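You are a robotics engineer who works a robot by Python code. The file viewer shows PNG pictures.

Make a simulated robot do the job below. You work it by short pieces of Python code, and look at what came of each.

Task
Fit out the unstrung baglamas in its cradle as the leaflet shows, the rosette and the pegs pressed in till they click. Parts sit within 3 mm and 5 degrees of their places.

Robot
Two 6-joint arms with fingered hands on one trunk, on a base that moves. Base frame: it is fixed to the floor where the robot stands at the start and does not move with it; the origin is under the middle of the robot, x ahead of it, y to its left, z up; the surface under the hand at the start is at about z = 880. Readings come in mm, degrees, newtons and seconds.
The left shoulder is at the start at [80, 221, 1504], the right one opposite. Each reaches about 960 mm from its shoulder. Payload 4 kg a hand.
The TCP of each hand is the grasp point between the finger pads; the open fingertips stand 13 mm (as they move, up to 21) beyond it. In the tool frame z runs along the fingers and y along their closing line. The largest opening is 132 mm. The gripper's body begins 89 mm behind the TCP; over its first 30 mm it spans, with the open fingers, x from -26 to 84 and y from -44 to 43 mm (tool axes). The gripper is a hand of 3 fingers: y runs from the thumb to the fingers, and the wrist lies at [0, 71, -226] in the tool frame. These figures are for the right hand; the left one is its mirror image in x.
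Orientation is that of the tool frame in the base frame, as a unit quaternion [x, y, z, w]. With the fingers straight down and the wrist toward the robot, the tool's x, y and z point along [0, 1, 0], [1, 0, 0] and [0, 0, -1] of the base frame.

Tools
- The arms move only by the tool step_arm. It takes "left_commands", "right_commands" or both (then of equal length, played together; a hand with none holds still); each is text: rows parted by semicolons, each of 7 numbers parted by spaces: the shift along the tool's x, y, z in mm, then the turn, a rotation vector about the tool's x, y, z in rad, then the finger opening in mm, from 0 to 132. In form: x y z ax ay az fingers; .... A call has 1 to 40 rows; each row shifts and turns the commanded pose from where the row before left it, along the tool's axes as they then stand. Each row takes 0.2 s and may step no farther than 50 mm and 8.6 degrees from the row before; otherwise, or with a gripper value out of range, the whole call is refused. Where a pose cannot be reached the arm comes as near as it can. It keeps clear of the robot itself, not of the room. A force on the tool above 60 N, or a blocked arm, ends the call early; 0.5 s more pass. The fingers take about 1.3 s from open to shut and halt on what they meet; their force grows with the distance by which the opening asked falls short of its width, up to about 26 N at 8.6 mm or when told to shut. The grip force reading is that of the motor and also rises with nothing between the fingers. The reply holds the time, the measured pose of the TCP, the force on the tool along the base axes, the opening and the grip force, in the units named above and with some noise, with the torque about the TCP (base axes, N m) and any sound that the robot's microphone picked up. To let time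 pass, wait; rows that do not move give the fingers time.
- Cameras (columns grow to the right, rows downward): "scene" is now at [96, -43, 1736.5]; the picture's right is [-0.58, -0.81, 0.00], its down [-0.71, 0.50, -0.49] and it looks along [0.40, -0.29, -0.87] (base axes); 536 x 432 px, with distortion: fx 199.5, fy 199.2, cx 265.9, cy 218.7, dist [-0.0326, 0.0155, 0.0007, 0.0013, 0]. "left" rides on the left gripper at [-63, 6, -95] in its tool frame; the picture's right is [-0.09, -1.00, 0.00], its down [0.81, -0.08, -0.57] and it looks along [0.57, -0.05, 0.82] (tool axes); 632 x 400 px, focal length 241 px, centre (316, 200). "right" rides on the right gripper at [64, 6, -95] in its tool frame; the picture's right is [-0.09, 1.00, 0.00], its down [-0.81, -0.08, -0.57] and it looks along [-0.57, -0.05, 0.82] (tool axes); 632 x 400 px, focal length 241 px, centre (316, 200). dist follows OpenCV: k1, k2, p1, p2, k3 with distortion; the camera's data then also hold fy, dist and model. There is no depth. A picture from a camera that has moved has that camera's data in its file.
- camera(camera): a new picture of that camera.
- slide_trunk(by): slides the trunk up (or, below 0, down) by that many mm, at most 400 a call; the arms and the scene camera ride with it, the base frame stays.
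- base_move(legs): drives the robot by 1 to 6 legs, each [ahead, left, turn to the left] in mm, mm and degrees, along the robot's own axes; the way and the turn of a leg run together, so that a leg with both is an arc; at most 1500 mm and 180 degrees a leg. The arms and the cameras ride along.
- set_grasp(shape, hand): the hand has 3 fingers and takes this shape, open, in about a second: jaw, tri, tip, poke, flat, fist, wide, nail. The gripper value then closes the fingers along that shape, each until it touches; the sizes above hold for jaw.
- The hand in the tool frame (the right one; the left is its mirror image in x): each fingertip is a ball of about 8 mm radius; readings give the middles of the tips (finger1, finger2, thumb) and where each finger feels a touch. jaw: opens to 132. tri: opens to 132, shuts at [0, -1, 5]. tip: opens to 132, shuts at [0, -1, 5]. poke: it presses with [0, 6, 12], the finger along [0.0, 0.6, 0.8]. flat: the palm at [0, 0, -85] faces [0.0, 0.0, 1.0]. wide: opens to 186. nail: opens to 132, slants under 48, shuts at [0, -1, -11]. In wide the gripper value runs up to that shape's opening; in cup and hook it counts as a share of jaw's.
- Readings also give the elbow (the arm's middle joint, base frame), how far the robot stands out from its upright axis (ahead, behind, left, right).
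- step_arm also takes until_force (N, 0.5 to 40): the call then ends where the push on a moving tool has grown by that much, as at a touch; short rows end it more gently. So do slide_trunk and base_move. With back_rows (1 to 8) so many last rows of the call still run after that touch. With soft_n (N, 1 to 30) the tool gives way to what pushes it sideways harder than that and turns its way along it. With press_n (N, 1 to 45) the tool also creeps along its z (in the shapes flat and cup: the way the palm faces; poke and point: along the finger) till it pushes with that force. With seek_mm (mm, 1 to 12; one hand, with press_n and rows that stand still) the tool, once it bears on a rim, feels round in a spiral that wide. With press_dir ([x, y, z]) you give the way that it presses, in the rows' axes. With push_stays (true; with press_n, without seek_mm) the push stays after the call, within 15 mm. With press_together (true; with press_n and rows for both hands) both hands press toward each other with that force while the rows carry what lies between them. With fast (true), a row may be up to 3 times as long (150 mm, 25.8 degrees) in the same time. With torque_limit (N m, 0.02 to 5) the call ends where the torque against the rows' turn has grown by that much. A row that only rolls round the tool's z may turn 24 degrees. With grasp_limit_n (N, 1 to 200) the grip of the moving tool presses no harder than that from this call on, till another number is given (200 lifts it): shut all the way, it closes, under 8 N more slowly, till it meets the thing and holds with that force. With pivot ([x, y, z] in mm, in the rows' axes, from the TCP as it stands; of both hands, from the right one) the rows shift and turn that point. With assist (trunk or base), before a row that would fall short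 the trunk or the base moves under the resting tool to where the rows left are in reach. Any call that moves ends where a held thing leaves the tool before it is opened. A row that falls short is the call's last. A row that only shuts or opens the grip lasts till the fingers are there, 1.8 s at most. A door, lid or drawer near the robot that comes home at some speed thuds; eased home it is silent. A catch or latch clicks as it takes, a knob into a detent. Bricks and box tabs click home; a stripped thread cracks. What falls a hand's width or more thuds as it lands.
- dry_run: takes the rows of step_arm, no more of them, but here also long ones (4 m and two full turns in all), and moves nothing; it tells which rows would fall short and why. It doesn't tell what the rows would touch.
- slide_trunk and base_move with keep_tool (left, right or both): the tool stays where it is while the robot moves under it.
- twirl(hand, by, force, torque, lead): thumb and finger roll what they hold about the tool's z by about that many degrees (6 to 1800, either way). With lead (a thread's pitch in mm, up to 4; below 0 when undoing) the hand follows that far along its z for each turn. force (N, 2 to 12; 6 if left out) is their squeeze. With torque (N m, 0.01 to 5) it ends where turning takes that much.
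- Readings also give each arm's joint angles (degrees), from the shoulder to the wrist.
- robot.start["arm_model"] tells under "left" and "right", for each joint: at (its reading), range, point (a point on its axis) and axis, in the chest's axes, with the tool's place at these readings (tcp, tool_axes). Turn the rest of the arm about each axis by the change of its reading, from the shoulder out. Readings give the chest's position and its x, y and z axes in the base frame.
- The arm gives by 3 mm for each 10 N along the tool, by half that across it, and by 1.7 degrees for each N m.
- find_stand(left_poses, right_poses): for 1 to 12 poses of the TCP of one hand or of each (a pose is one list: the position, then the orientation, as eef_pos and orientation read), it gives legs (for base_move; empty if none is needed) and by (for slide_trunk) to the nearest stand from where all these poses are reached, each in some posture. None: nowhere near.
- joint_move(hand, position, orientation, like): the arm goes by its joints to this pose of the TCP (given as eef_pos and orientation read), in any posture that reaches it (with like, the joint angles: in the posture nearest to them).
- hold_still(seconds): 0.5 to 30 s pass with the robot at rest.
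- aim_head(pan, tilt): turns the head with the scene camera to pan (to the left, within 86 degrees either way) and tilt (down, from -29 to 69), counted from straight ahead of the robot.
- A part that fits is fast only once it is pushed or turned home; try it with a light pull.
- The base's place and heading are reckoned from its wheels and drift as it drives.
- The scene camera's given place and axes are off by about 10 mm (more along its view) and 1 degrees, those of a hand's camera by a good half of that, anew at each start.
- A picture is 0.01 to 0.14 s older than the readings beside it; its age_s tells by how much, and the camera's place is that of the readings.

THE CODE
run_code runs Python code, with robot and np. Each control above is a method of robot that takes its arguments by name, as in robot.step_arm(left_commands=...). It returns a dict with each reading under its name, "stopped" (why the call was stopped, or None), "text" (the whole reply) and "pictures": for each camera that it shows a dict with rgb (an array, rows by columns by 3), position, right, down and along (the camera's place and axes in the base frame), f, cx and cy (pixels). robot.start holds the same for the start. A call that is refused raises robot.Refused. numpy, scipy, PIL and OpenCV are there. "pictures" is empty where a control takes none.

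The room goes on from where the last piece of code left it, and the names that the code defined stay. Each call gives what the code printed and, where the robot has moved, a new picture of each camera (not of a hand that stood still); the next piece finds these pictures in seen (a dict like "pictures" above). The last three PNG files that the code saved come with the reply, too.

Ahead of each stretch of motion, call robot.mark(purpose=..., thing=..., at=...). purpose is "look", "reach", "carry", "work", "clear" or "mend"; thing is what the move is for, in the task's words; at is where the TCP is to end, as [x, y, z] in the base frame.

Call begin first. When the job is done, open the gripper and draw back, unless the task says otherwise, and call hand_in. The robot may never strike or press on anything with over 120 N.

Request:
begin()

```text
The code runs in /workdir/runs/start0.
time_s: 0.0
left_eef_pos: [529.3, 682.6, 1082.1]
left_orientation: [0.707, 0.707, 0.0, 0.0]
left_ft_force: [0.0, 0.4, 0.3]
left_ft_torque: [0.01, 0.01, 0.03]
left_gripper_width: 132.0
left_grip_force: 0.1
left_shape: jaw
left_fingertips: [[-12.0, 73.8, 4.6], [11.9, 73.7, 4.8], [0.2, -75.4, 3.5]]
left_joint angles: [41.8, 73.2, 0.0, 2.5, -26.4, -106.0, -42.2]
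left_elbow: [355.9, 466.5, 1431.1]
right_eef_pos: [529.2, -683.8, 1083.9]
right_orientation: [0.707, 0.707, -0.001, -0.001]
right_ft_force: [-1.2, 0.6, -0.2]
right_ft_torque: [-0.01, -0.01, 0.01]
right_gripper_width: 131.9
right_grip_force: 0.0
right_shape: jaw
right_fingertips: [[12.6, 74.0, 4.7], [-12.4, 74.4, 4.4], [0.3, -74.7, 3.7]]
right_joint angles: [41.8, 63.5, 0.0, 23.1, -28.3, -115.6, -47.5]
right_elbow: [341.6, -456.8, 1368.1]
trunk travel left (down, up): [-756.0, 84.0]
robot x, y, heading: [1.7, -1.5, 0.1]
stands out: [667.0, 290.0, 737.0, 738.0]
chest position: [5.7, -0.2, 1503.8]
chest axes: [[1.0, 0.0, -0.0034], [0.0, 1.0, 0.0], [0.0034, 0.0, 1.0]]
head pan, tilt: [-35.6, 60.2]
at 0 s; pictures: scene, right, left
```

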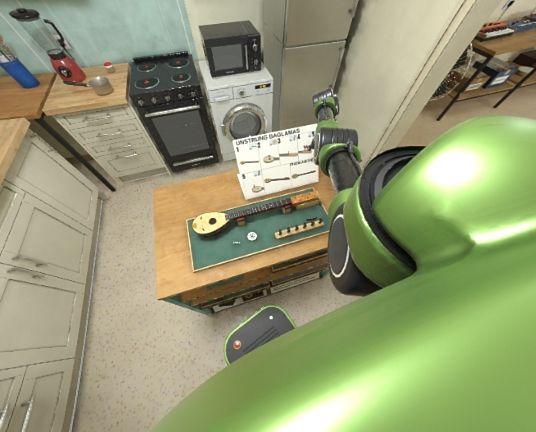

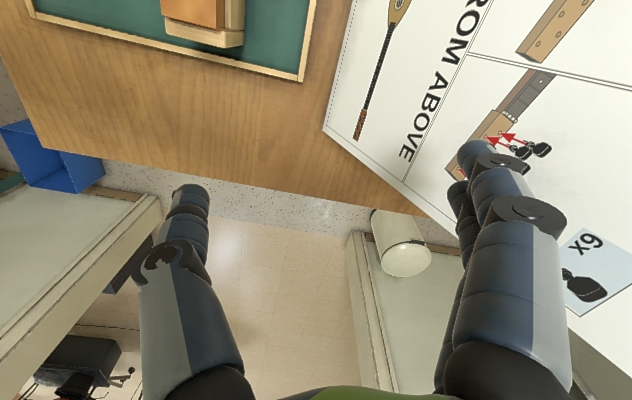

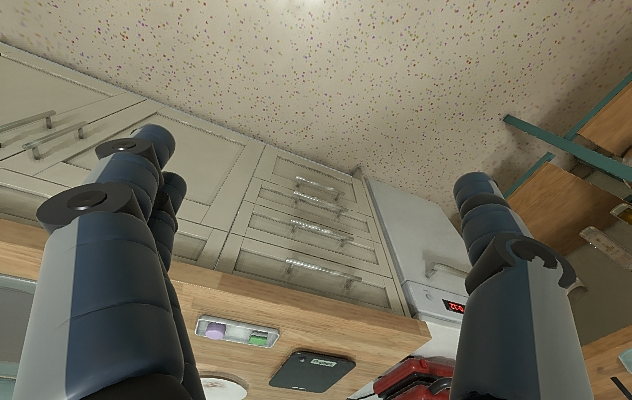

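```python
from PIL import Image
import cv2, json
print(robot.start.keys())
print(json.dumps(robot.start['arm_model']))
p=robot.start['pictures']
for k in p: print(k,{a:b for a,b in p[k].items() if a!='rgb'})
def crop(pic,box,s,name):
    im=Image.fromarray(np.asarray(pic['rgb']).astype(np.uint8)).crop(box)
    im=im.resize((int(im.width*s),int(im.height*s)),Image.LANCZOS); im.save(name)
crop(p['scene'],(170,115,350,285),6,'a.png')
crop(p['scene'],(225,118,330,205),10,'b.png')
```

```text
dict_keys(['stopped', 'text', 'time_s', 'left_eef_pos', 'left_orientation', 'left_ft_force', 'left_ft_torque', 'left_gripper_width', 'left_grip_force', 'left_shape', 'left_fingertips', 'left_joint angles', 'left_elbow', 'right_eef_pos', 'right_orientation', 'right_ft_force', 'right_ft_torque', 'right_gripper_width', 'right_grip_force', 'right_shape', 'right_fingertips', 'right_joint angles', 'right_elbow', 'trunk travel left (down, up)', 'robot x, y, heading', 'stands out', 'chest position', 'chest axes', 'head pan, tilt', 'pictures', 'arm_model'])
{"left": {"at": [41.81, 73.22, 0.0, 2.55, -26.38, -105.96, -42.22], "range": [[-107.0, 107.0], [-66.0, 124.0], [0.0, 0.0], [2.0, 147.0], [-164.0, 164.0], [-115.0, 115.0], [-172.0, 172.0]], "point": [[74.6, 220.8, 104.0], [74.9, 220.8, 0.4], [155.3, 292.6, -31.8], [350.9, 467.4, -70.6], [423.3, 531.9, -134.1], [591.5, 682.2, -190.7], [546.8, 682.2, -244.6]], "axis": [[-0.0034, 0.0, 1.0], [0.6666, -0.7454, 0.0022], [0.0, 0.0, 0.0], [0.6666, -0.7454, 0.0022], [-0.7233, -0.6461, 0.2435], [0.5172, -0.7406, -0.4289], [0.6387, 0.0004, 0.7695]], "slides": [false, false, false, false, false, false, false], "tcp": [522.0, 682.1, -416.7], "tool_axes": [[-0.0002, 1.0, -0.0004], [1.0, 0.0002, 0.0053], [0.0053, -0.0004, -1.0]]}, "right": {"at": [41.81, 63.48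, 0.0, 23.1, -28.27, -115.57, -47.52], "range": [[-107.0, 107.0], [-66.0, 124.0], [0.0, 0.0], [2.0, 147.0], [-164.0, 164.0], [-115.0, 115.0], [-172.0, 172.0]], "point": [[74.6, -220.8, 104.0], [74.9, -220.8, 0.4], [150.1, -287.9, -49.6], [338.1, -455.8, -132.2], [418.0, -527.1, -176.3], [591.1, -681.9, -189.6], [546.4, -681.9, -243.5]], "axis": [[0.0034, 0.0, -1.0], [-0.6666, -0.7454, -0.0023], [0.0, 0.0, 0.0], [-0.6666, -0.7454, -0.0023], [0.7443, -0.6654, -0.0571], [-0.5677, -0.6753, 0.4708], [-0.6386, 0.0003, -0.7695]], "slides": [false, false, false, false, false, false, false], "tcp": [521.6, -681.8, -415.6], "tool_axes": [[0.0002, 1.0, 0.0003], [1.0, -0.0002, 0.0054], [0.0054, 0.0003, -1.0]]}}
scene {'position': array([  96. ,  -43. , 1736.5]), 'right': array([-0.5819, -0.8133,  0.002 ]), 'down': array([-0.7075,  0.5049, -0.4945]), 'along': array([ 0.4012, -0.2891, -0.8692]), 'f': 199.5, 'cx': 265.9, 'cy': 218.7, 'fy': 199.2, 'dist': array([-0.0326,  0.0155,  0.0007,  0.0013,  0.    ]), 'model': 'radial', 'age_s': 0.037}
right {'position': array([ 534.8, -616.7, 1177.9]), 'right': array([ 9.958e-01, -9.180e-02, -3.000e-04]), 'down': array([-0.0749, -0.8147,  0.575 ]), 'along': array([-0.0531, -0.5726, -0.8182]), 'f': 241.4, 'cx': 316.0, 'cy': 200.0, 'age_s': 0.027}
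left {'position': array([ 534.8,  618.3, 1179.9]), 'right': array([-0.9957, -0.0929,  0.0019]), 'down': array([-0.0749,  0.8144,  0.5756]), 'along': array([-0.0551,  0.5729, -0.8177]), 'f': 241.4, 'cx': 316.0, 'cy': 200.0, 'age_s': 0.041}
at 0 s; pictures: a.png, b.png
```

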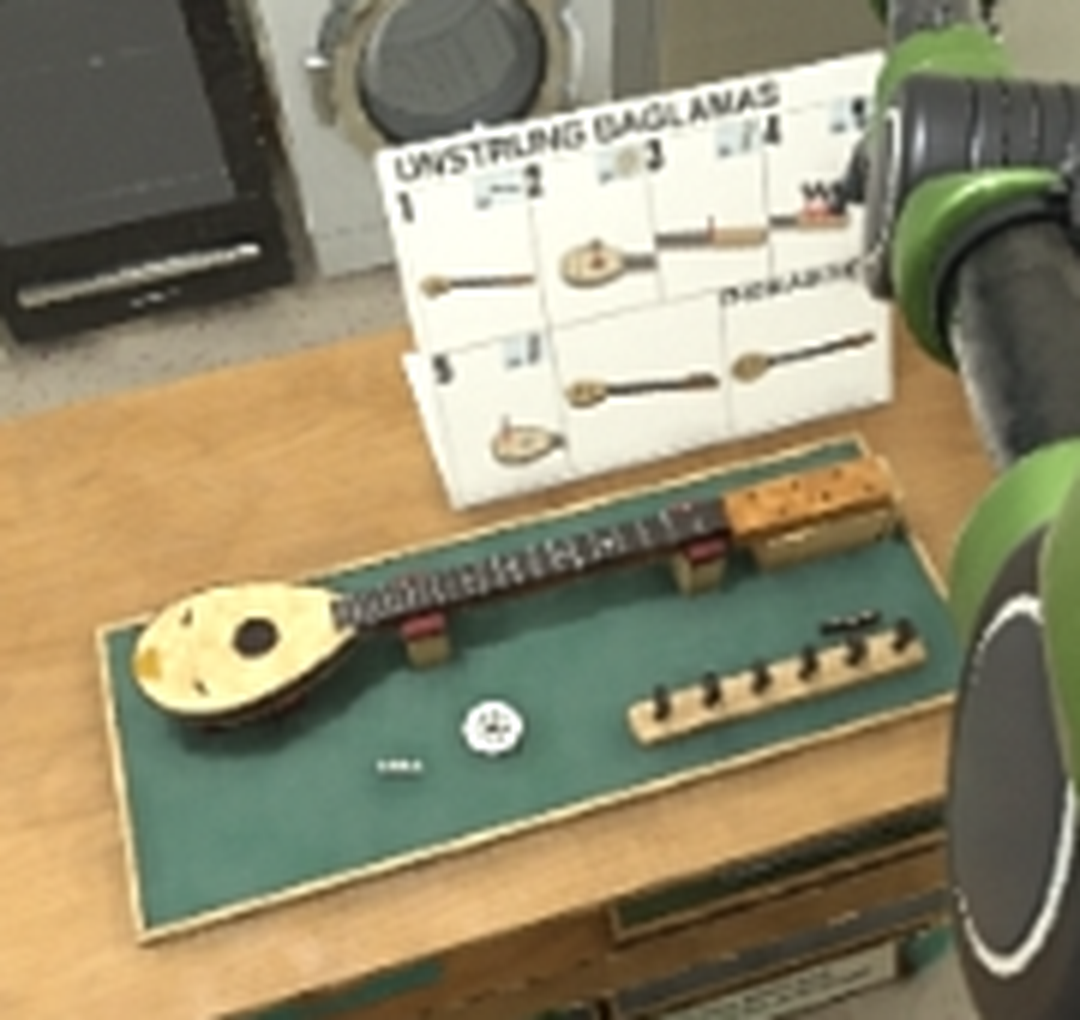

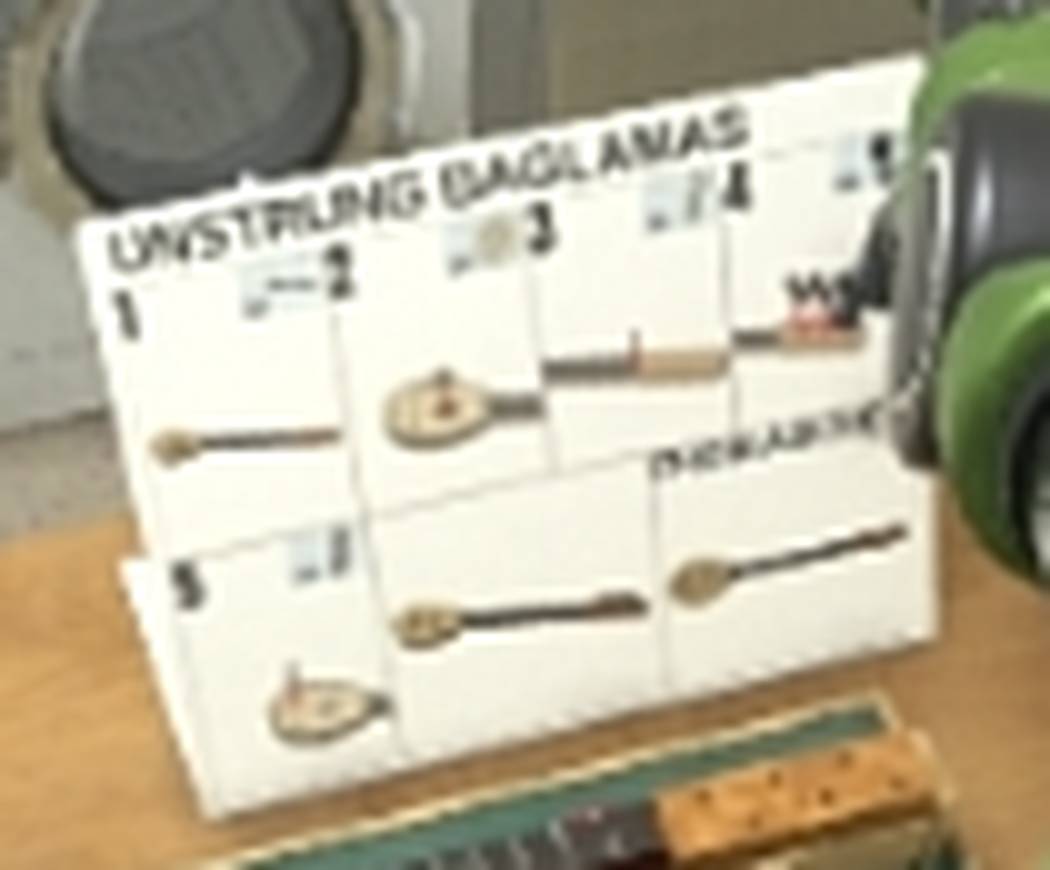

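```python
from scipy.spatial.transform import Rotation as Rot
def ray(pic,u,v):
    if 'dist' in pic:
        K=np.array([[pic['f'],0,pic['cx']],[0,pic.get('fy',pic['f']),pic['cy']],[0,0,1.]])
        x,y=cv2.undistortPoints(np.array([[[u,v]]],float),K,np.array(pic['dist'],float))[0,0]
    else:
        x=(u-pic['cx'])/pic['f'];y=(v-pic['cy'])/pic['f']
    d=np.array(pic['right'])*x+np.array(pic['down'])*y+np.array(pic['along'])
    return np.array(pic['position'],float),d/np.linalg.norm(d)
def bp(pic,u,v,z):
    o,d=ray(pic,u,v); return o+d*(z-o[2])/d[2]
def proj(pic,P):
    P=np.atleast_2d(np.array(P,float))-pic['position']
    X=np.stack([P@pic['right'],P@pic['down'],P@pic['along']],1)
    K=np.array([[pic['f'],0,pic['cx']],[0,pic.get('fy',pic['f']),pic['cy']],[0,0,1.]])
    uv,_=cv2.projectPoints(X,np.zeros(3),np.zeros(3),K,np.array(pic.get('dist',[0]*5),float))
    return uv[:,0,:]
np.set_printoptions(precision=1,suppress=True,linewidth=150)
S=p['scene']
pts={'matFL':(143,940,885),'matBL':(100,630,885),'matBR':(860,435,885),'rosette':(492,727,888),'nut':(400,766,888),'bridge':(850,622,888),'peg1':(660,700,910),'peg6':(902,633,910),'hole':(256,636,940),'head0':(728,515,940),'head1':(885,480,940),'leafL':(455,508,880),'leafR':(892,400,880),'tail':(135,665,940)}
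for k,(u,v,z) in pts.items(): print(k,bp(S,170+u/6-.5,115+v/6-.5,z))
for k,(u,v) in {'tFL':(157,298),'tBL':(153,188),'tFR':(325,255)}.items(): print(k,bp(S,u,v,880))
R=p['right']
for k,(u,v,z) in {'matcorner':(303,80,885),'leaf':(323,128,880),'tableFR':(42,147,880),'tableR':(430,218,880),'head':(215,27,940),'head2':(160,17,940)}.items(): print(k,bp(R,u,v,z))
crop(R,(0,0,632,400),2,'a.png')
```

```text
matFL [459.2  78.4 885. ]
matBL [713.7  -3.9 885. ]
matBR [ 502.4 -648.1  885. ]
rosette [ 452.5 -217.4  888. ]
nut [ 466.  -141.9  888. ]
bridge [ 361.1 -507.8  888. ]
peg1 [ 387.4 -330.4  910. ]
peg6 [ 322.7 -522.6  910. ]
hole [ 599. -102.  940.]
head0 [ 476.9 -466.1  940. ]
head1 [ 429.1 -594.   940. ]
leafL [ 649.8 -308.8  880. ]
leafR [ 518.2 -703.8  880. ]
tail [630.1 -15.4 940. ]
tFL [447.  248.9 880. ]
tBL [1008.5   62.8  880. ]
tFR [ 184.6 -434.5  880. ]
matcorner [ 516.4 -659.9  885. ]
leaf [ 534.2 -716.7  880. ]
tableFR [ 166.6 -708.1  880. ]
tableR [ 692.9 -876.7  880. ]
head [ 454.3 -607.1  940. ]
head2 [ 413.4 -596.9  940. ]
at 0 s; pictures: a.png
```

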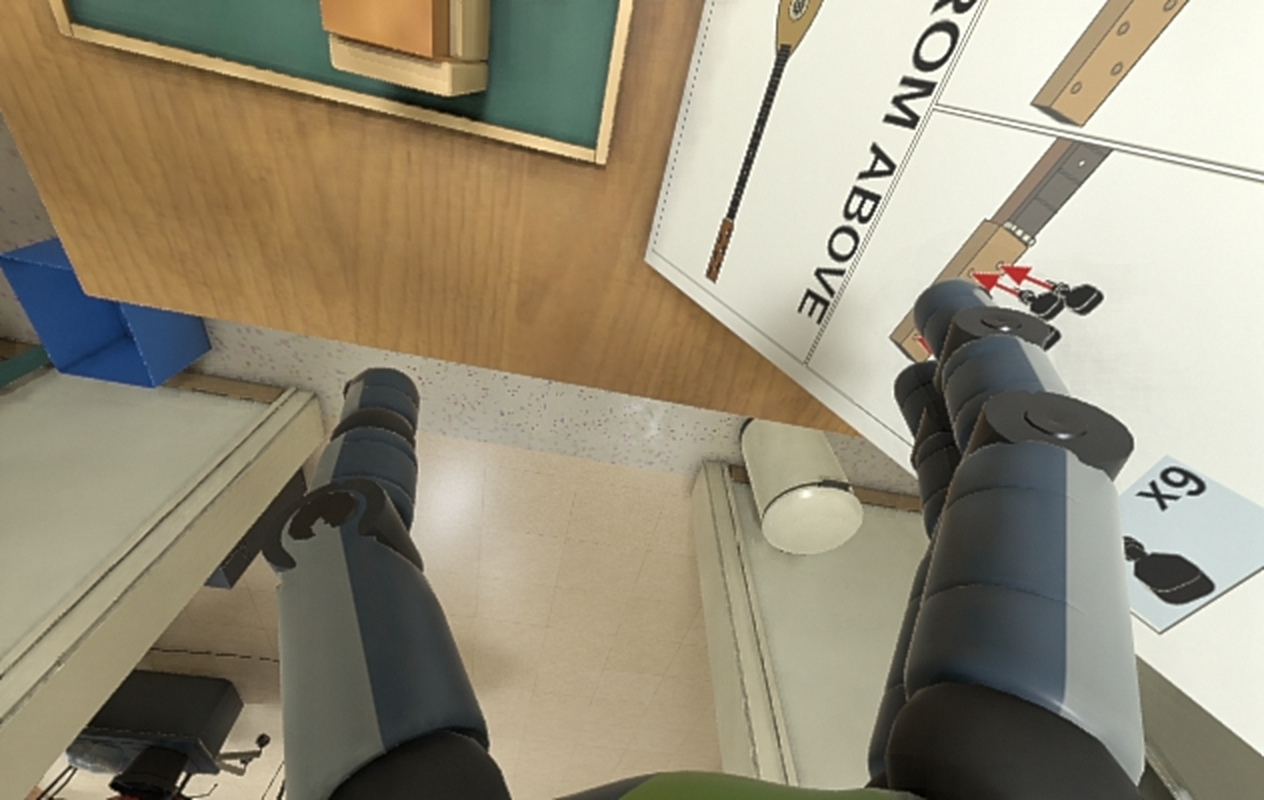

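```python
from scipy.optimize import least_squares
AM=robot.start['arm_model']
def fk(hand,q,chest=None,axes=None):
    m=AM[hand]; Rm=np.eye(3); t=np.zeros(3); pts=[]
    for i in range(7):
        a=np.array(m['axis'][i]); pts.append(Rm@np.array(m['point'][i])+t)
        if np.linalg.norm(a)<.1: continue
        Ri=Rot.from_rotvec(a/np.linalg.norm(a)*np.radians(q[i]-m['at'][i])).as_matrix(); pi=np.array(m['point'][i])
        t=t+Rm@(pi-Ri@pi); Rm=Rm@Ri
    P=Rm@np.array(m['tcp'])+t; A=Rm@np.array(m['tool_axes']).T
    if chest is None: chest=np.array(robot.start['chest position'])
    C=np.array(robot.start['chest axes']).T
    return C@P+chest, C@A, [C@x+chest for x in pts]
def Rdown(psi):
    y=np.array([np.cos(np.radians(psi)),np.sin(np.radians(psi)),0]); z=np.array([0,0,-1.]); return np.stack([np.cross(y,z),y,z],1)
def ik(hand,P,A,q0,chest=None):
    idx=[0,1,3,4,5,6]
    def f(x):
        q=np.zeros(7);q[idx]=x; p_,A_,_=fk(hand,q,chest)
        return np.r_[p_-P,300*Rot.from_matrix(A_@A.T).as_rotvec()]
    r=least_squares(f,np.array(q0)[idx]); q=np.zeros(7);q[idx]=r.x
    return q,np.abs(r.fun).max()
q0=np.array(robot.start['right_joint angles'])
print(fk('right',q0)[:2])
for name,P in {'rosette':(452,-217,900),'hole':(599,-102,950),'head':(450,-540,970),'peg6':(323,-522,920),'peg1':(387,-330,920),'look':(400,-450,1130)}.items():
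    q=q0.copy(); print(name)
    for psi in range(-18,290,30):
        q,e=ik('right',np.array(P),Rdown(psi),q); print('  ',psi,q,round(e,1))
```

```text
(array([ 525.9, -682.1, 1086.7]), array([[ 0.,  1.,  0.],
       [ 1., -0., -0.],
       [-0.,  0., -1.]]))
rosette
   -18 [   2.3    8.8    0.    85.2   13.5 -132.2   21.3] 0.0
   12 [  -2.4    9.2    0.    84.8   -8.4 -133.3  -13.2] 0.0
   42 [  -6.9    7.     0.    87.6  -27.1 -125.8  -45. ] 0.0
   72 [ -10.3    2.7    0.    92.7  -37.6 -112.   -71.1] 0.0
   102 [-11.6  -2.7   0.   98.7 -40.1 -94.3 -94.2] 0.0
   132 [  -9.9   -8.1    0.   104.1  -34.3  -75.  -119.3] 0.0
   162 [  -4.9  -11.7    0.   107.5  -16.9  -59.2 -153.2] 0.0
   192 [   2.   -12.1    0.   107.8   10.7  -57.  -196.7] 0.0
   222 [   7.7   -9.2    0.   105.2   31.3  -70.5 -233.6] 0.0
   252 [  10.3   -4.1    0.   100.2   39.6  -89.7 -260.2] 0.0
   282 [   9.6    1.4    0.    94.2   39.  -108.1 -283.2] 0.0
hole
   -18 [  -9.4   36.4    0.    51.7 -159.3 -237.  -146.7] 0.0
   12 [ -12.8   38.6    0.    47.9 -179.4 -233.5 -179. ] 0.0
   42 [ -16.2   36.6    0.    51.3 -199.6 -236.6 -211.4] 0.0
   72 [ -19.    31.6    0.    60.  -214.2 -245.9 -240.9] 0.0
   102 [ -20.5   25.1    0.    70.4 -220.2 -260.3 -267. ] 0.0
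   132 [ -20.    18.9    0.    79.7 -216.9 -277.  -292.5] 0.0
   162 [ -17.3   14.3    0.    86.3 -203.6 -292.  -322.2] 0.0
   192 [ -13.1   12.5    0.    88.7 -180.8 -298.7 -358.8] 0.0
   222 [  -8.7   14.1    0.    86.6 -157.5 -292.7 -395.7] 0.0
   252 [  -5.9   18.6    0.    80.3 -143.6 -278.1 -425.8] 0.0
   282 [  -5.3   24.7    0.    71.  -139.8 -261.3 -451.4] 0.0
head
   -18 [  38.    28.1    0.    69.1  -17.8 -134.   -28.1] 0.0
   12 [  34.8   24.5    0.    74.7  -34.3 -123.9  -60. ] 0.0
   42 [  32.8   19.2    0.    82.6  -40.9 -108.8  -86.1] 0.0
   72 [  32.8   13.5    0.    90.8  -38.5  -91.7 -110.3] 0.0
   102 [  35.2    8.7    0.    97.1  -26.8  -75.8 -137.5] 0.0
   132 [  39.6    6.3    0.   100.1   -5.9  -66.8 -171.2] 0.0
   162 [  44.5    7.2    0.    99.    17.8  -70.2 -207.1] 0.0
   192 [  48.    11.     0.    94.1   34.1  -83.7 -237.3] 0.0
   222 [  49.2   16.4    0.    86.7   40.8 -100.7 -262.3] 0.0
   252 [  48.    22.1    0.    78.4   38.7 -117.1 -287. ] 0.0
   282 [  45.3   26.6    0.    71.3   26.9 -129.9 -315.8] 0.0
peg6
   -18 [  46.2   10.1    0.    86.9  -23.7 -131.   -38.4] 0.0
   12 [  42.6    6.3    0.    91.7  -36.6 -118.4  -66.6] 0.0
   42 [  40.7    1.1    0.    97.8  -40.6 -101.5  -90.2] 0.0
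   72 [  41.5   -4.4    0.   103.8  -36.5  -82.7 -114.2] 0.0
   102 [  45.5   -8.6    0.   108.   -22.2  -65.8 -144.5] 0.0
   132 [  51.9  -10.     0.   109.3    2.9  -59.4 -184.4] 0.0
   162 [  57.9   -7.9    0.   107.3   26.2  -68.8 -222.7] 0.0
   192 [  61.3   -3.3    0.   102.7   38.1  -86.7 -251.2] 0.0
   222 [  61.4    2.3    0.    96.5   40.4 -105.4 -274.6] 0.0
   252 [  59.1    7.3    0.    90.5   34.6 -121.5 -298.9] 0.0
   282 [  55.2   10.6    0.    86.2   19.8 -132.9 -328.4] 0.0
peg1
   -18 [  19.3    2.2    0.    96.7   -1.3 -138.8   -2. ] 0.0
   12 [  14.1    0.8    0.    98.2  -23.  -133.6  -36.9] 0.0
   42 [   9.7   -2.7    0.   102.   -36.1 -121.1  -64.8] 0.0
   72 [   7.2   -7.7    0.   107.1  -40.6 -104.1  -87.9] 0.0
   102 [   7.8  -13.3    0.   112.2  -37.4  -84.5 -110.9] 0.0
   132 [  12.3  -17.9    0.   115.9  -24.3  -65.8 -140.7] 0.0
   162 [  20.   -19.5    0.   117.2    1.5  -57.7 -182.4] 0.0
   192 [  27.5  -17.5    0.   115.6   26.3  -67.5 -223. ] 0.0
   222 [  31.6  -12.7    0.   111.7   38.2  -86.6 -251.7] 0.0
   252 [  31.8   -7.1    0.   106.6   40.5 -106.  -274.5] 0.0
   282 [  29.    -2.2    0.   101.5   35.2 -122.7 -297.8] 0.0
look
   -18 [  33.    21.4    0.   107.9  -39.7 -164.9  -50.3] 0.0
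   12 [  28.9   19.2    0.   111.3  -57.6 -150.1  -87.4] 0.0
   42 [  26.    15.4    0.   117.1  -56.  -134.  -108.1] 0.0
   72 [  25.4   10.8    0.   123.8  -46.6 -118.6 -126.4] 0.0
   102 [  27.7    6.4    0.   129.7  -30.9 -105.5 -146.4] 0.0
   132 [  33.     3.8    0.   133.    -9.7  -97.7 -169.7] 0.0
   162 [  39.4    4.     0.   132.7   13.7  -98.5 -194.6] 0.0
   192 [  44.2    7.1    0.   128.8   34.1 -107.5 -217.4] 0.0
   222 [  46.    11.6    0.   122.6   48.7 -121.2 -236.9] 0.0
   252 [  44.9   16.1    0.   116.    56.9 -136.8 -255.2] 0.0
   282 [  41.8   19.7    0.   110.5   56.7 -152.9 -277.1] 0.0
at 0 s; pictures: none, as the robot has not moved
```

```python
ch=np.array(robot.start['chest position'])+[0,0,80]
for name,P in {'rosette':(452,-217,890),'nut':(466,-142,890),'hole':(599,-102,950),'brplace':(615,-55,950),'head':(450,-540,970),'peg6':(323,-522,920),'peg1':(387,-330,920),'bridge':(361,-508,890),'bridge_up':(361,-508,990),'look':(400,-450,1130)}.items():
    print(name)
    for psi in (-18,27,72,117,162):
        q,e=ik('right',np.array(P),Rdown(psi),[20,15,0,80,-25,-100,-psi-20],ch); print('  ',psi,q,round(e,1))
```

```text
rosette
   -18 [   2.3   11.6    0.    66.4   11.2 -116.4   17.2] 0.0
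   27 [  -4.8   11.     0.    67.1  -15.6 -115.1  -24.2] 0.0
   72 [-10.3   4.9   0.   74.9 -35.  -99.4 -61.5] 0.0
   117 [-11.2  -3.6   0.   84.5 -40.3 -72.9 -96.3] 0.0
   162 [  -4.9   -9.8    0.    90.5  -20.7  -45.  -147.1] 0.0
nut
   -18 [  -7.2   14.7    0.    62.1   17.3 -113.    26.8] 0.0
   27 [ -13.9   15.8    0.    60.5   -9.3 -115.3  -14.1] 0.0
   72 [ -19.8   10.5    0.    67.8  -31.5 -103.3  -52.7] 0.0
   117 [-21.9   1.8   0.   78.5 -40.6 -79.4 -87.6] 0.0
   162 [ -17.6   -5.5    0.    86.4  -29.   -50.4 -131.8] 0.0
hole
   -18 [  -9.4   47.5    0.    16.7   17.5 -100.4   24.9] 0.0
   27 [ -14.6   50.     0.    12.1   -8.1 -100.8  -11.1] 2.7
   72 [-19.   36.2   0.   38.3 -31.4 -99.7 -51.3] 0.0
   117 [-20.5  23.5   0.   59.4 -40.4 -80.5 -90.4] 0.0
   162 [ -17.3   14.9    0.    72.1  -26.7  -55.7 -135.6] 0.0
brplace
   -18 [-13.5  50.6   0.   12.1  19.7 -96.   27.6] 10.5
   27 [ -18.3   51.     0.    12.1   -5.7 -100.1   -7.8] 14.8
   72 [-22.7  50.    0.   12.1 -29.1 -90.1 -41.9] 3.7
   117 [-24.5  30.8   0.   47.7 -40.8 -79.6 -84.4] 0.0
   162 [ -21.9   20.4    0.    64.1  -29.9  -55.7 -129.4] 0.0
head
   -18 [  38.    29.9    0.    52.7  -14.7 -120.   -23. ] 0.0
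   27 [  33.6   22.7    0.    64.1  -35.6 -105.8  -64.7] 0.0
   72 [  32.8   13.2    0.    77.8  -39.   -81.4 -102. ] 0.0
   117 [  37.2    6.5    0.    86.5  -19.4  -57.5 -149. ] 0.0
   162 [  44.5    6.5    0.    86.5   19.9  -57.7 -211.8] 0.0
peg6
   -18 [  46.2   11.6    0.    71.6  -20.1 -118.1  -32.1] 0.0
   27 [ 41.4   4.9   0.   80.1 -37.3 -99.7 -69.9] 0.0
   72 [  41.5   -3.6    0.    89.6  -38.3  -72.  -105.8] 0.0
   117 [  48.5   -9.     0.    94.9  -12.6  -47.6 -160.3] 0.0
   162 [  57.9   -7.2    0.    93.2   29.5  -57.  -229.7] 0.0
peg1
   -18 [  19.3    3.1    0.    82.2   -1.  -125.3   -1.6] 0.0
   27 [  11.8    0.2    0.    85.5  -26.7 -116.3  -44.1] 0.0
   72 [  7.2  -6.9   0.   93.  -39.3 -93.8 -79.2] 0.0
   117 [   9.5  -14.9    0.   100.1  -35.2  -63.6 -116.6] 0.0
   162 [  20.   -18.4    0.   102.9    1.8  -44.5 -182.9] 0.0
bridge
   -18 [  41.6   16.4    0.    59.7  -16.2 -112.8  -24.9] 0.0
   27 [ 36.6   9.6   0.   69.  -35.5 -97.4 -62.3] 0.0
   72 [ 36.    0.7   0.   79.8 -40.2 -71.2 -97.7] 0.0
   117 [  42.    -5.4    0.    86.3  -19.1  -44.5 -149.7] 0.0
   162 [  51.2   -4.5    0.    85.4   27.7  -49.3 -225.5] 0.0
bridge_up
   -18 [  41.6   13.     0.    81.5  -19.7 -130.3  -31.6] 0.0
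   27 [  36.6    7.     0.    89.2  -38.2 -111.5  -73.2] 0.0
   72 [  36.    -1.3    0.    98.8  -37.9  -84.5 -108.7] 0.0
   117 [  42.    -7.2    0.   105.   -15.3  -60.6 -156. ] 0.0
   162 [  51.2   -6.4    0.   104.1   22.9  -64.6 -216.9] 0.0
look
   -18 [  33.    15.9    0.   101.2  -22.6 -154.4  -32.1] 0.0
   27 [  27.2   11.5    0.   107.3  -46.8 -134.3  -83.4] 0.0
   72 [  25.4    4.1    0.   116.8  -42.3 -108.8 -115.9] 0.0
   117 [  30.    -2.6    0.   124.4  -20.5  -86.9 -152.4] 0.0
   162 [  39.4   -3.4    0.   125.2   13.6  -84.  -198.2] 0.0
at 0 s; pictures: none, as the robot has not moved
```

```python
from scipy.spatial.transform import Slerp
from scipy.interpolate import PchipInterpolator
ST={'last':robot.start}
LOG=[]
def pose(r=None,hand='right'):
    r=r or ST['last']; return np.array(r[hand+'_eef_pos'],float), Rot.from_quat(r[hand+'_orientation']).as_matrix()
def psi_of(A): return np.degrees(np.arctan2(A[1,1],A[0,1]))
def rows_from(P0,A0,seq):
    out=[];P,A=P0,A0
    for (Pn,An,g) in seq:
        d=A.T@(Pn-P); w=Rot.from_matrix(A.T@An).as_rotvec()
        out.append(' '.join(f'{x:.3f}' for x in d)+' '+' '.join(f'{x:.5f}' for x in w)+f' {g:.1f}'); P,A=Pn,An
    return '; '.join(out)
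def plan(wps,g0,v=36,w=7.0,start=None,nmin=2):
    """wps: list of (P,A,g); smooth path through them with eased ends"""
    P0,A0=start or pose()
    Ps=[P0]+[np.array(x[0],float) for x in wps]; As=[A0]+[x[1] for x in wps]; gs=[g0]+[x[2] for x in wps]
    c=[0]
    for i in range(1,len(Ps)):
        c.append(c[-1]+max(np.linalg.norm(Ps[i]-Ps[i-1])/v,np.degrees(Rot.from_matrix(As[i-1].T@As[i]).magnitude())/w,1e-3))
    c=np.array(c); T=c[-1]
    fP=PchipInterpolator(c,np.array(Ps)); sl=Slerp(c,Rot.from_matrix(np.array(As)))
    n=max(nmin,int(np.ceil(T+2)) if T>1.5 else int(np.ceil(T*1.5)))
    while True:
        sp=np.ones(n)
        if n>=5: sp[0]=.4;sp[1]=.8;sp[-1]=.3;sp[-2]=.7
        elif n>=3: sp[0]=.6;sp[-1]=.5
        s=np.clip(np.cumsum(sp)/sp.sum()*T,0,T)
        seq=[(fP(x),sl(x).as_matrix(),float(np.interp(x,c,gs))) for x in s]
        pp=np.array([P0]+[q[0] for q in seq])
        if np.linalg.norm(np.diff(pp,axis=0),axis=1).max()<48: break
        n+=1
    return rows_from(P0,A0,seq),seq
def show(r,hand='right'):
    P,A=pose(r,hand)
    print('t',r['time_s'],'P',P,'psi %.1f'%psi_of(A),'z',np.round(A[:,2]*100,1),'F',r[hand+'_ft_force'],'T',r[hand+'_ft_torque'],'w',r[hand+'_gripper_width'],'gf',r[hand+'_grip_force'],'stop',r['stopped'])
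    print('   q',r[hand+'_joint angles'],'tips',r[hand+'_fingertips'])
    std={'stopped','text','time_s','pictures','trunk travel left (down, up)','robot x, y, heading','stands out','chest position','chest axes','head pan, tilt'}
    ex={k:v for k,v in r.items() if k not in std and not any(k==h+'_'+s for h in('left','right') for s in('eef_pos','orientation','ft_force','ft_torque','gripper_width','grip_force','shape','fingertips','joint angles','elbow'))}
    if ex: print('   extra',ex)
def step(rows,hand='right',**kw):
    r=robot.step_arm(**{hand+'_commands':rows},**kw); ST['last']=r; LOG.append(r); show(r,hand); return r
PIC={}
def snap(name,cam='right',n=1):
    rs=[robot.camera(camera=cam) for _ in range(n)]
    pic=dict(rs[-1]['pictures'][cam])
    if n>1:
        pic['rgb']=np.mean([np.asarray(r['pictures'][cam]['rgb'],float) for r in rs],0)
        for k in('position','right','down','along'): pic[k]=np.mean([r['pictures'][cam][k] for r in rs],0)
    PIC[name]=pic; return pic
PIC['r0']=R;PIC['s0']=S
rows,seq=plan([((405,-470,1075),Rdown(76),132)],132)
print(robot.dry_run(right_commands=rows)['text'])
print(robot.camera(camera='right').keys())
```

```text
right hand would fall short: row 1, 2, 3, 4, 5, 6, 7, 8, 9, 10, 11, 13 (row 1: joint 5 at its end (1 is at the shoulder); short by 8.0 mm and 2.0 degrees; another posture of the arm reaches the last pose; with assist the robot looks for a place from which the rows are in reach)
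right fingertips at the last pose, as now bent (base frame): [[409.0, -392.0, 1071.0], [432.0, -398.0, 1071.0], [384.0, -540.0, 1072.0]]
dict_keys(['stopped', 'text', 'taken', 'pictures'])
at 0 s; pictures: scene
```

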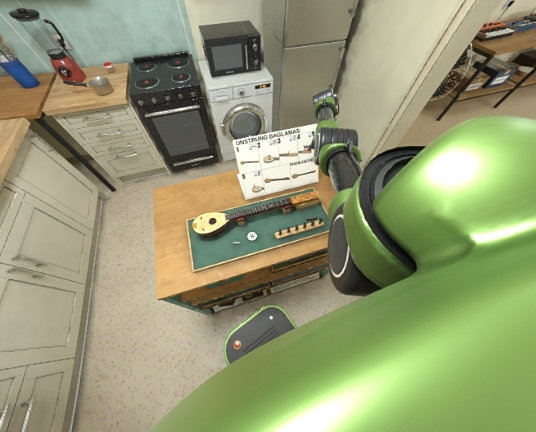

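```python
def tri(obs):
    M=np.zeros((3,3));b=np.zeros(3)
    rs=[ray(PIC[n] if isinstance(n,str) else n,u,v) for n,u,v in obs]
    for o,d in rs:
        Q=np.eye(3)-np.outer(d,d);M+=Q;b+=Q@o
    X=np.linalg.solve(M,b)
    return X,[round(float(np.linalg.norm(np.cross(X-o,d))),1) for o,d in rs]
print('icon',tri([('s0',312.5,133.5),('r0',585,287)]))
print('leafcorner',tri([('s0',318.3,181.3),('r0',323,128)]))
def chk(seq,q=None,hand='right',chest=None):
    q=np.array(q if q is not None else ST['last'][hand+'_joint angles']); chest=np.array(chest if chest is not None else ST['last']['chest position'])
    out=[]
    for P,A,g in seq:
        q,e=ik(hand,P,A,q,chest); out.append(q)
    out=np.array(out); print('min',out.min(0),'max',out.max(0),'end',out[-1]); return out
rows,seq=plan([((505,-645,1072),Rdown(45),132),((405,-475,1060),Rdown(80),132)],132)
print(chk(seq)[:,5])
print(robot.dry_run(right_commands=rows)['text'])
```

```text
icon (array([ 629.9, -701.9, 1121.1]), [3.4, 3.4])
leafcorner (array([ 533.7, -728.4,  847.1]), [0.8, 0.8])
min [  28.7    5.6    0.    16.6  -41.9 -113.7 -124.6] max [  41.5   66.4    0.   116.7  -28.9 -103.7  -48. ] end [  28.7    5.6    0.   116.7  -38.8 -103.7 -124.6]
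[-111.4 -113.6 -113.7 -112.9 -111.5 -109.8 -107.8 -105.9 -105.  -104.6 -104.3 -104.1 -103.8 -103.7]
every row is in reach
right fingertips at the last pose, as now bent (base frame): [[403.0, -397.0, 1056.0], [427.0, -401.0, 1056.0], [389.0, -546.0, 1057.0]]
at 0 s; pictures: scene
```

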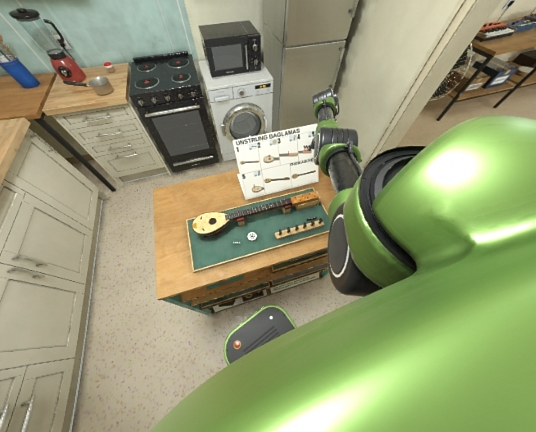

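```python
rows,seq=plan([((502,-645,1072),Rdown(45),132),((392,-468,1060),Rdown(78),132)],132)
chk(seq)
robot.mark(purpose='look',thing='leaflet, on the way to the rosette',at=[392,-468,1060])
r=step(rows)
a=snap('r1',n=4)
def crop(pic,box,s,name,rot=0):
    im=Image.fromarray(np.clip(np.asarray(pic['rgb']),0,255).astype(np.uint8)).crop(box)
    im=im.resize((int(im.width*s),int(im.height*s)),Image.LANCZOS)
    if rot: im=im.rotate(rot,expand=True)
    im.save(name)
crop(a,(0,0,632,400),2.5,'a.png',180)
print({k:v for k,v in a.items() if k!='rgb'})
```

```text
min [  28.6    3.9    0.    16.   -41.9 -113.8 -123.4] max [  41.5   66.6    0.   118.9  -28.8 -105.1  -47.7] end [  28.6    3.9    0.   118.9  -39.6 -105.1 -123.4]
t 3.8 P [ 391.8 -464.9 1062.6] psi 77.8 z [   0.2   -0.2 -100. ] F [-0.2, 1.2, 0.3] T [0.0, 0.01, -0.03] w 131.9 gf 0.1 stop None
   q [28.7, 3.5, 0.0, 119.8, -39.5, -105.3, -123.5] tips [[12.6, 74.0, 4.7], [-12.4, 74.4, 4.4], [0.3, -74.7, 3.7]]
   extra {"right joints allow a turn about the tool's z of": [10.0, -50.0]}
{'position': array([ 330.6, -445.6, 1154.7]), 'right': array([0.3, 1. , 0. ]), 'down': array([ 0.8, -0.2,  0.6]), 'along': array([ 0.6, -0.2, -0.8]), 'f': 241.4, 'cx': 316.0, 'cy': 200.0, 'age_s': 0.032}
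at 4 s; pictures: scene, right, a.png
```

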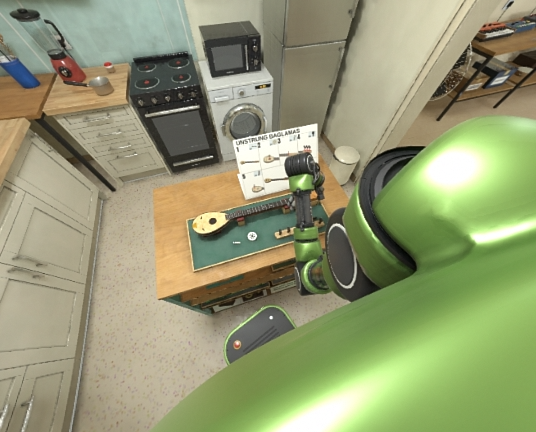

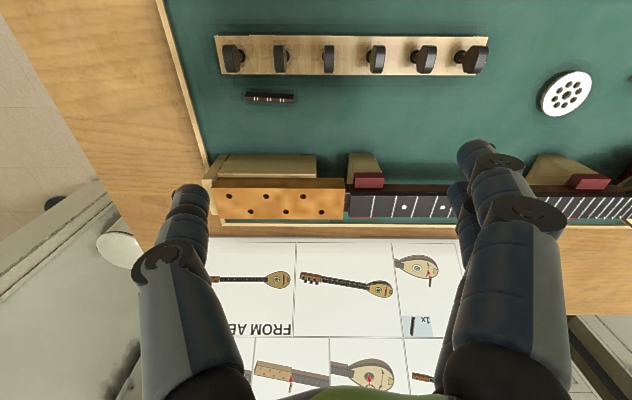

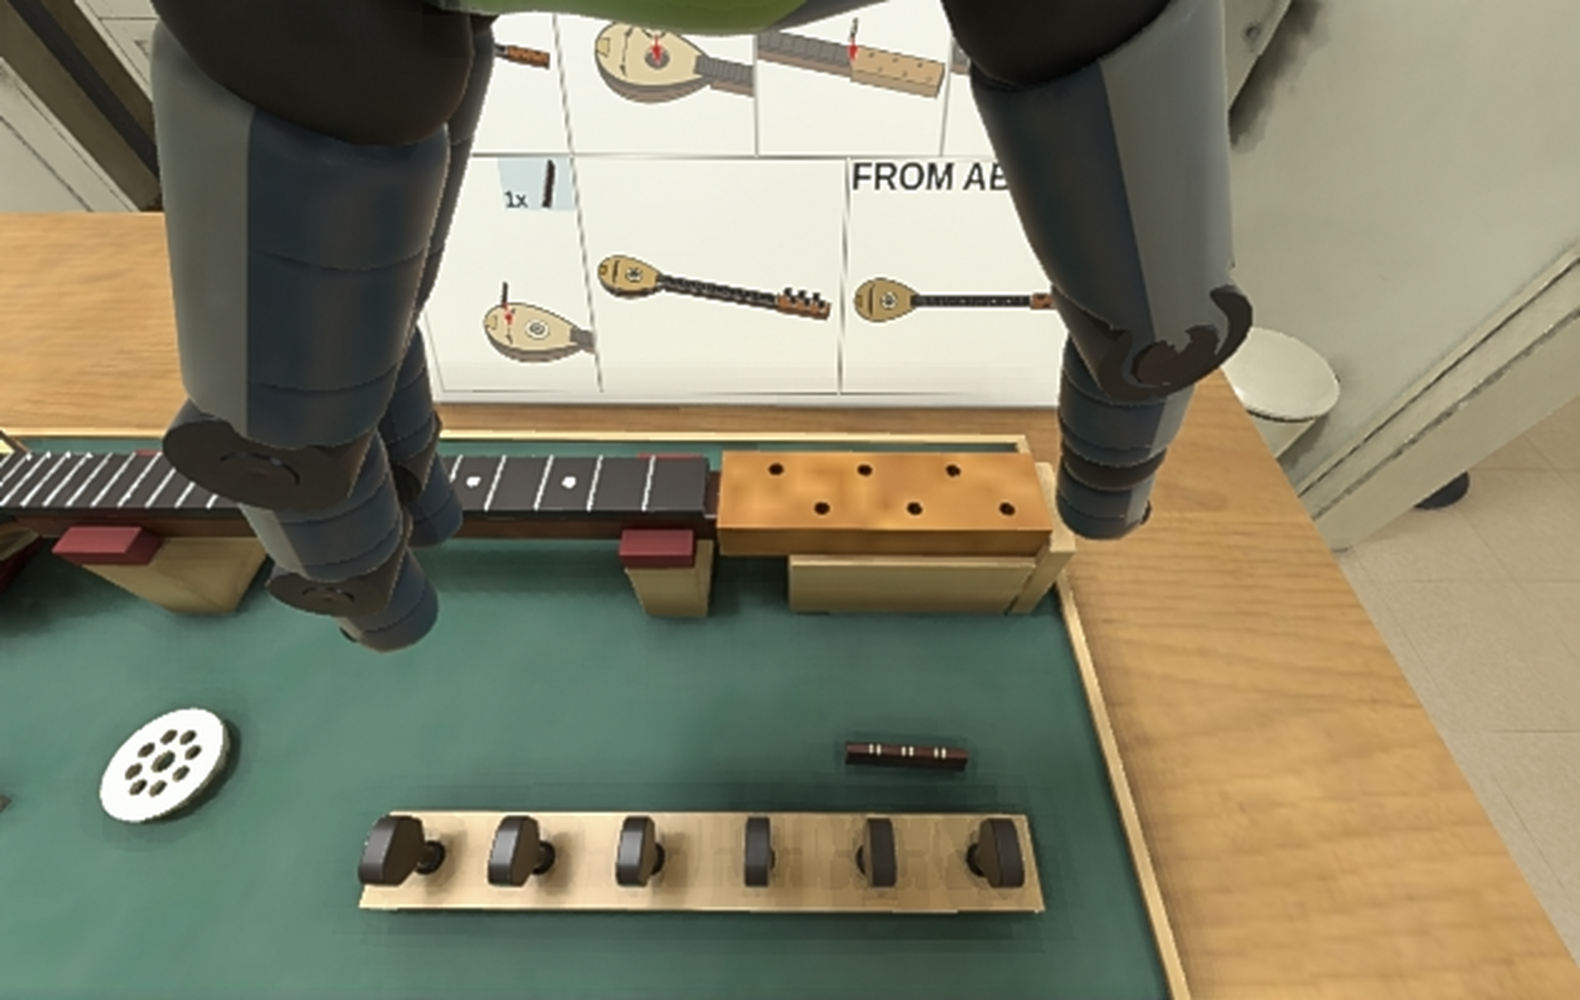

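```python
a=snap('r1',n=12)
crop(a,(200,240,460,400),6,'a.png',180)
crop(a,(205,20,500,120),5.4,'b.png',180)
crop(a,(195,150,395,235),8,'c.png',180)
print(robot.hold_still.__doc__ if hasattr(robot.hold_still,'__doc__') else '')
print(r['text'])
```

```text
None
time_s: 3.8
left_eef_pos: [530.0, 683.2, 1083.0]
left_orientation: [0.707, 0.707, -0.002, 0.0]
left_ft_force: [0.0, -0.9, -0.5]
left_ft_torque: [0.0, 0.01, 0.01]
left_gripper_width: 132.0
left_grip_force: 0.0
left_shape: jaw
left_fingertips: [[-12.0, 73.8, 4.6], [11.9, 73.7, 4.8], [0.2, -75.4, 3.5]]
left_joint angles: [41.7, 72.4, 0.0, 4.3, -26.5, -106.9, -42.6]
left_elbow: [352.9, 466.4, 1424.7]
right_eef_pos: [391.8, -464.9, 1062.6]
right_orientation: [0.106, 0.994, -0.001, 0.001]
right_ft_force: [-0.2, 1.2, 0.3]
right_ft_torque: [0.0, 0.01, -0.03]
right_gripper_width: 131.9
right_grip_force: 0.1
right_shape: jaw
right_fingertips: [[12.6, 74.0, 4.7], [-12.4, 74.4, 4.4], [0.3, -74.7, 3.7]]
right_joint angles: [28.7, 3.5, 0.0, 119.8, -39.5, -105.3, -123.5]
right_elbow: [132.1, -249.8, 1132.7]
right joints allow a turn about the tool's z of: [10.0, -50.0]
trunk travel left (down, up): [-756.0, 84.0]
robot x, y, heading: [1.7, -1.5, 0.1]
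stands out: [668.0, 290.0, 738.0, 552.0]
chest position: [3.5, 0.4, 1502.0]
chest axes: [[1.0, 0.0, -0.0027], [0.0, 1.0, -0.0008], [0.0027, 0.0008, 1.0]]
head pan, tilt: [-35.6, 60.2]
at 4 s; pictures: a.png, b.png, c.png
```

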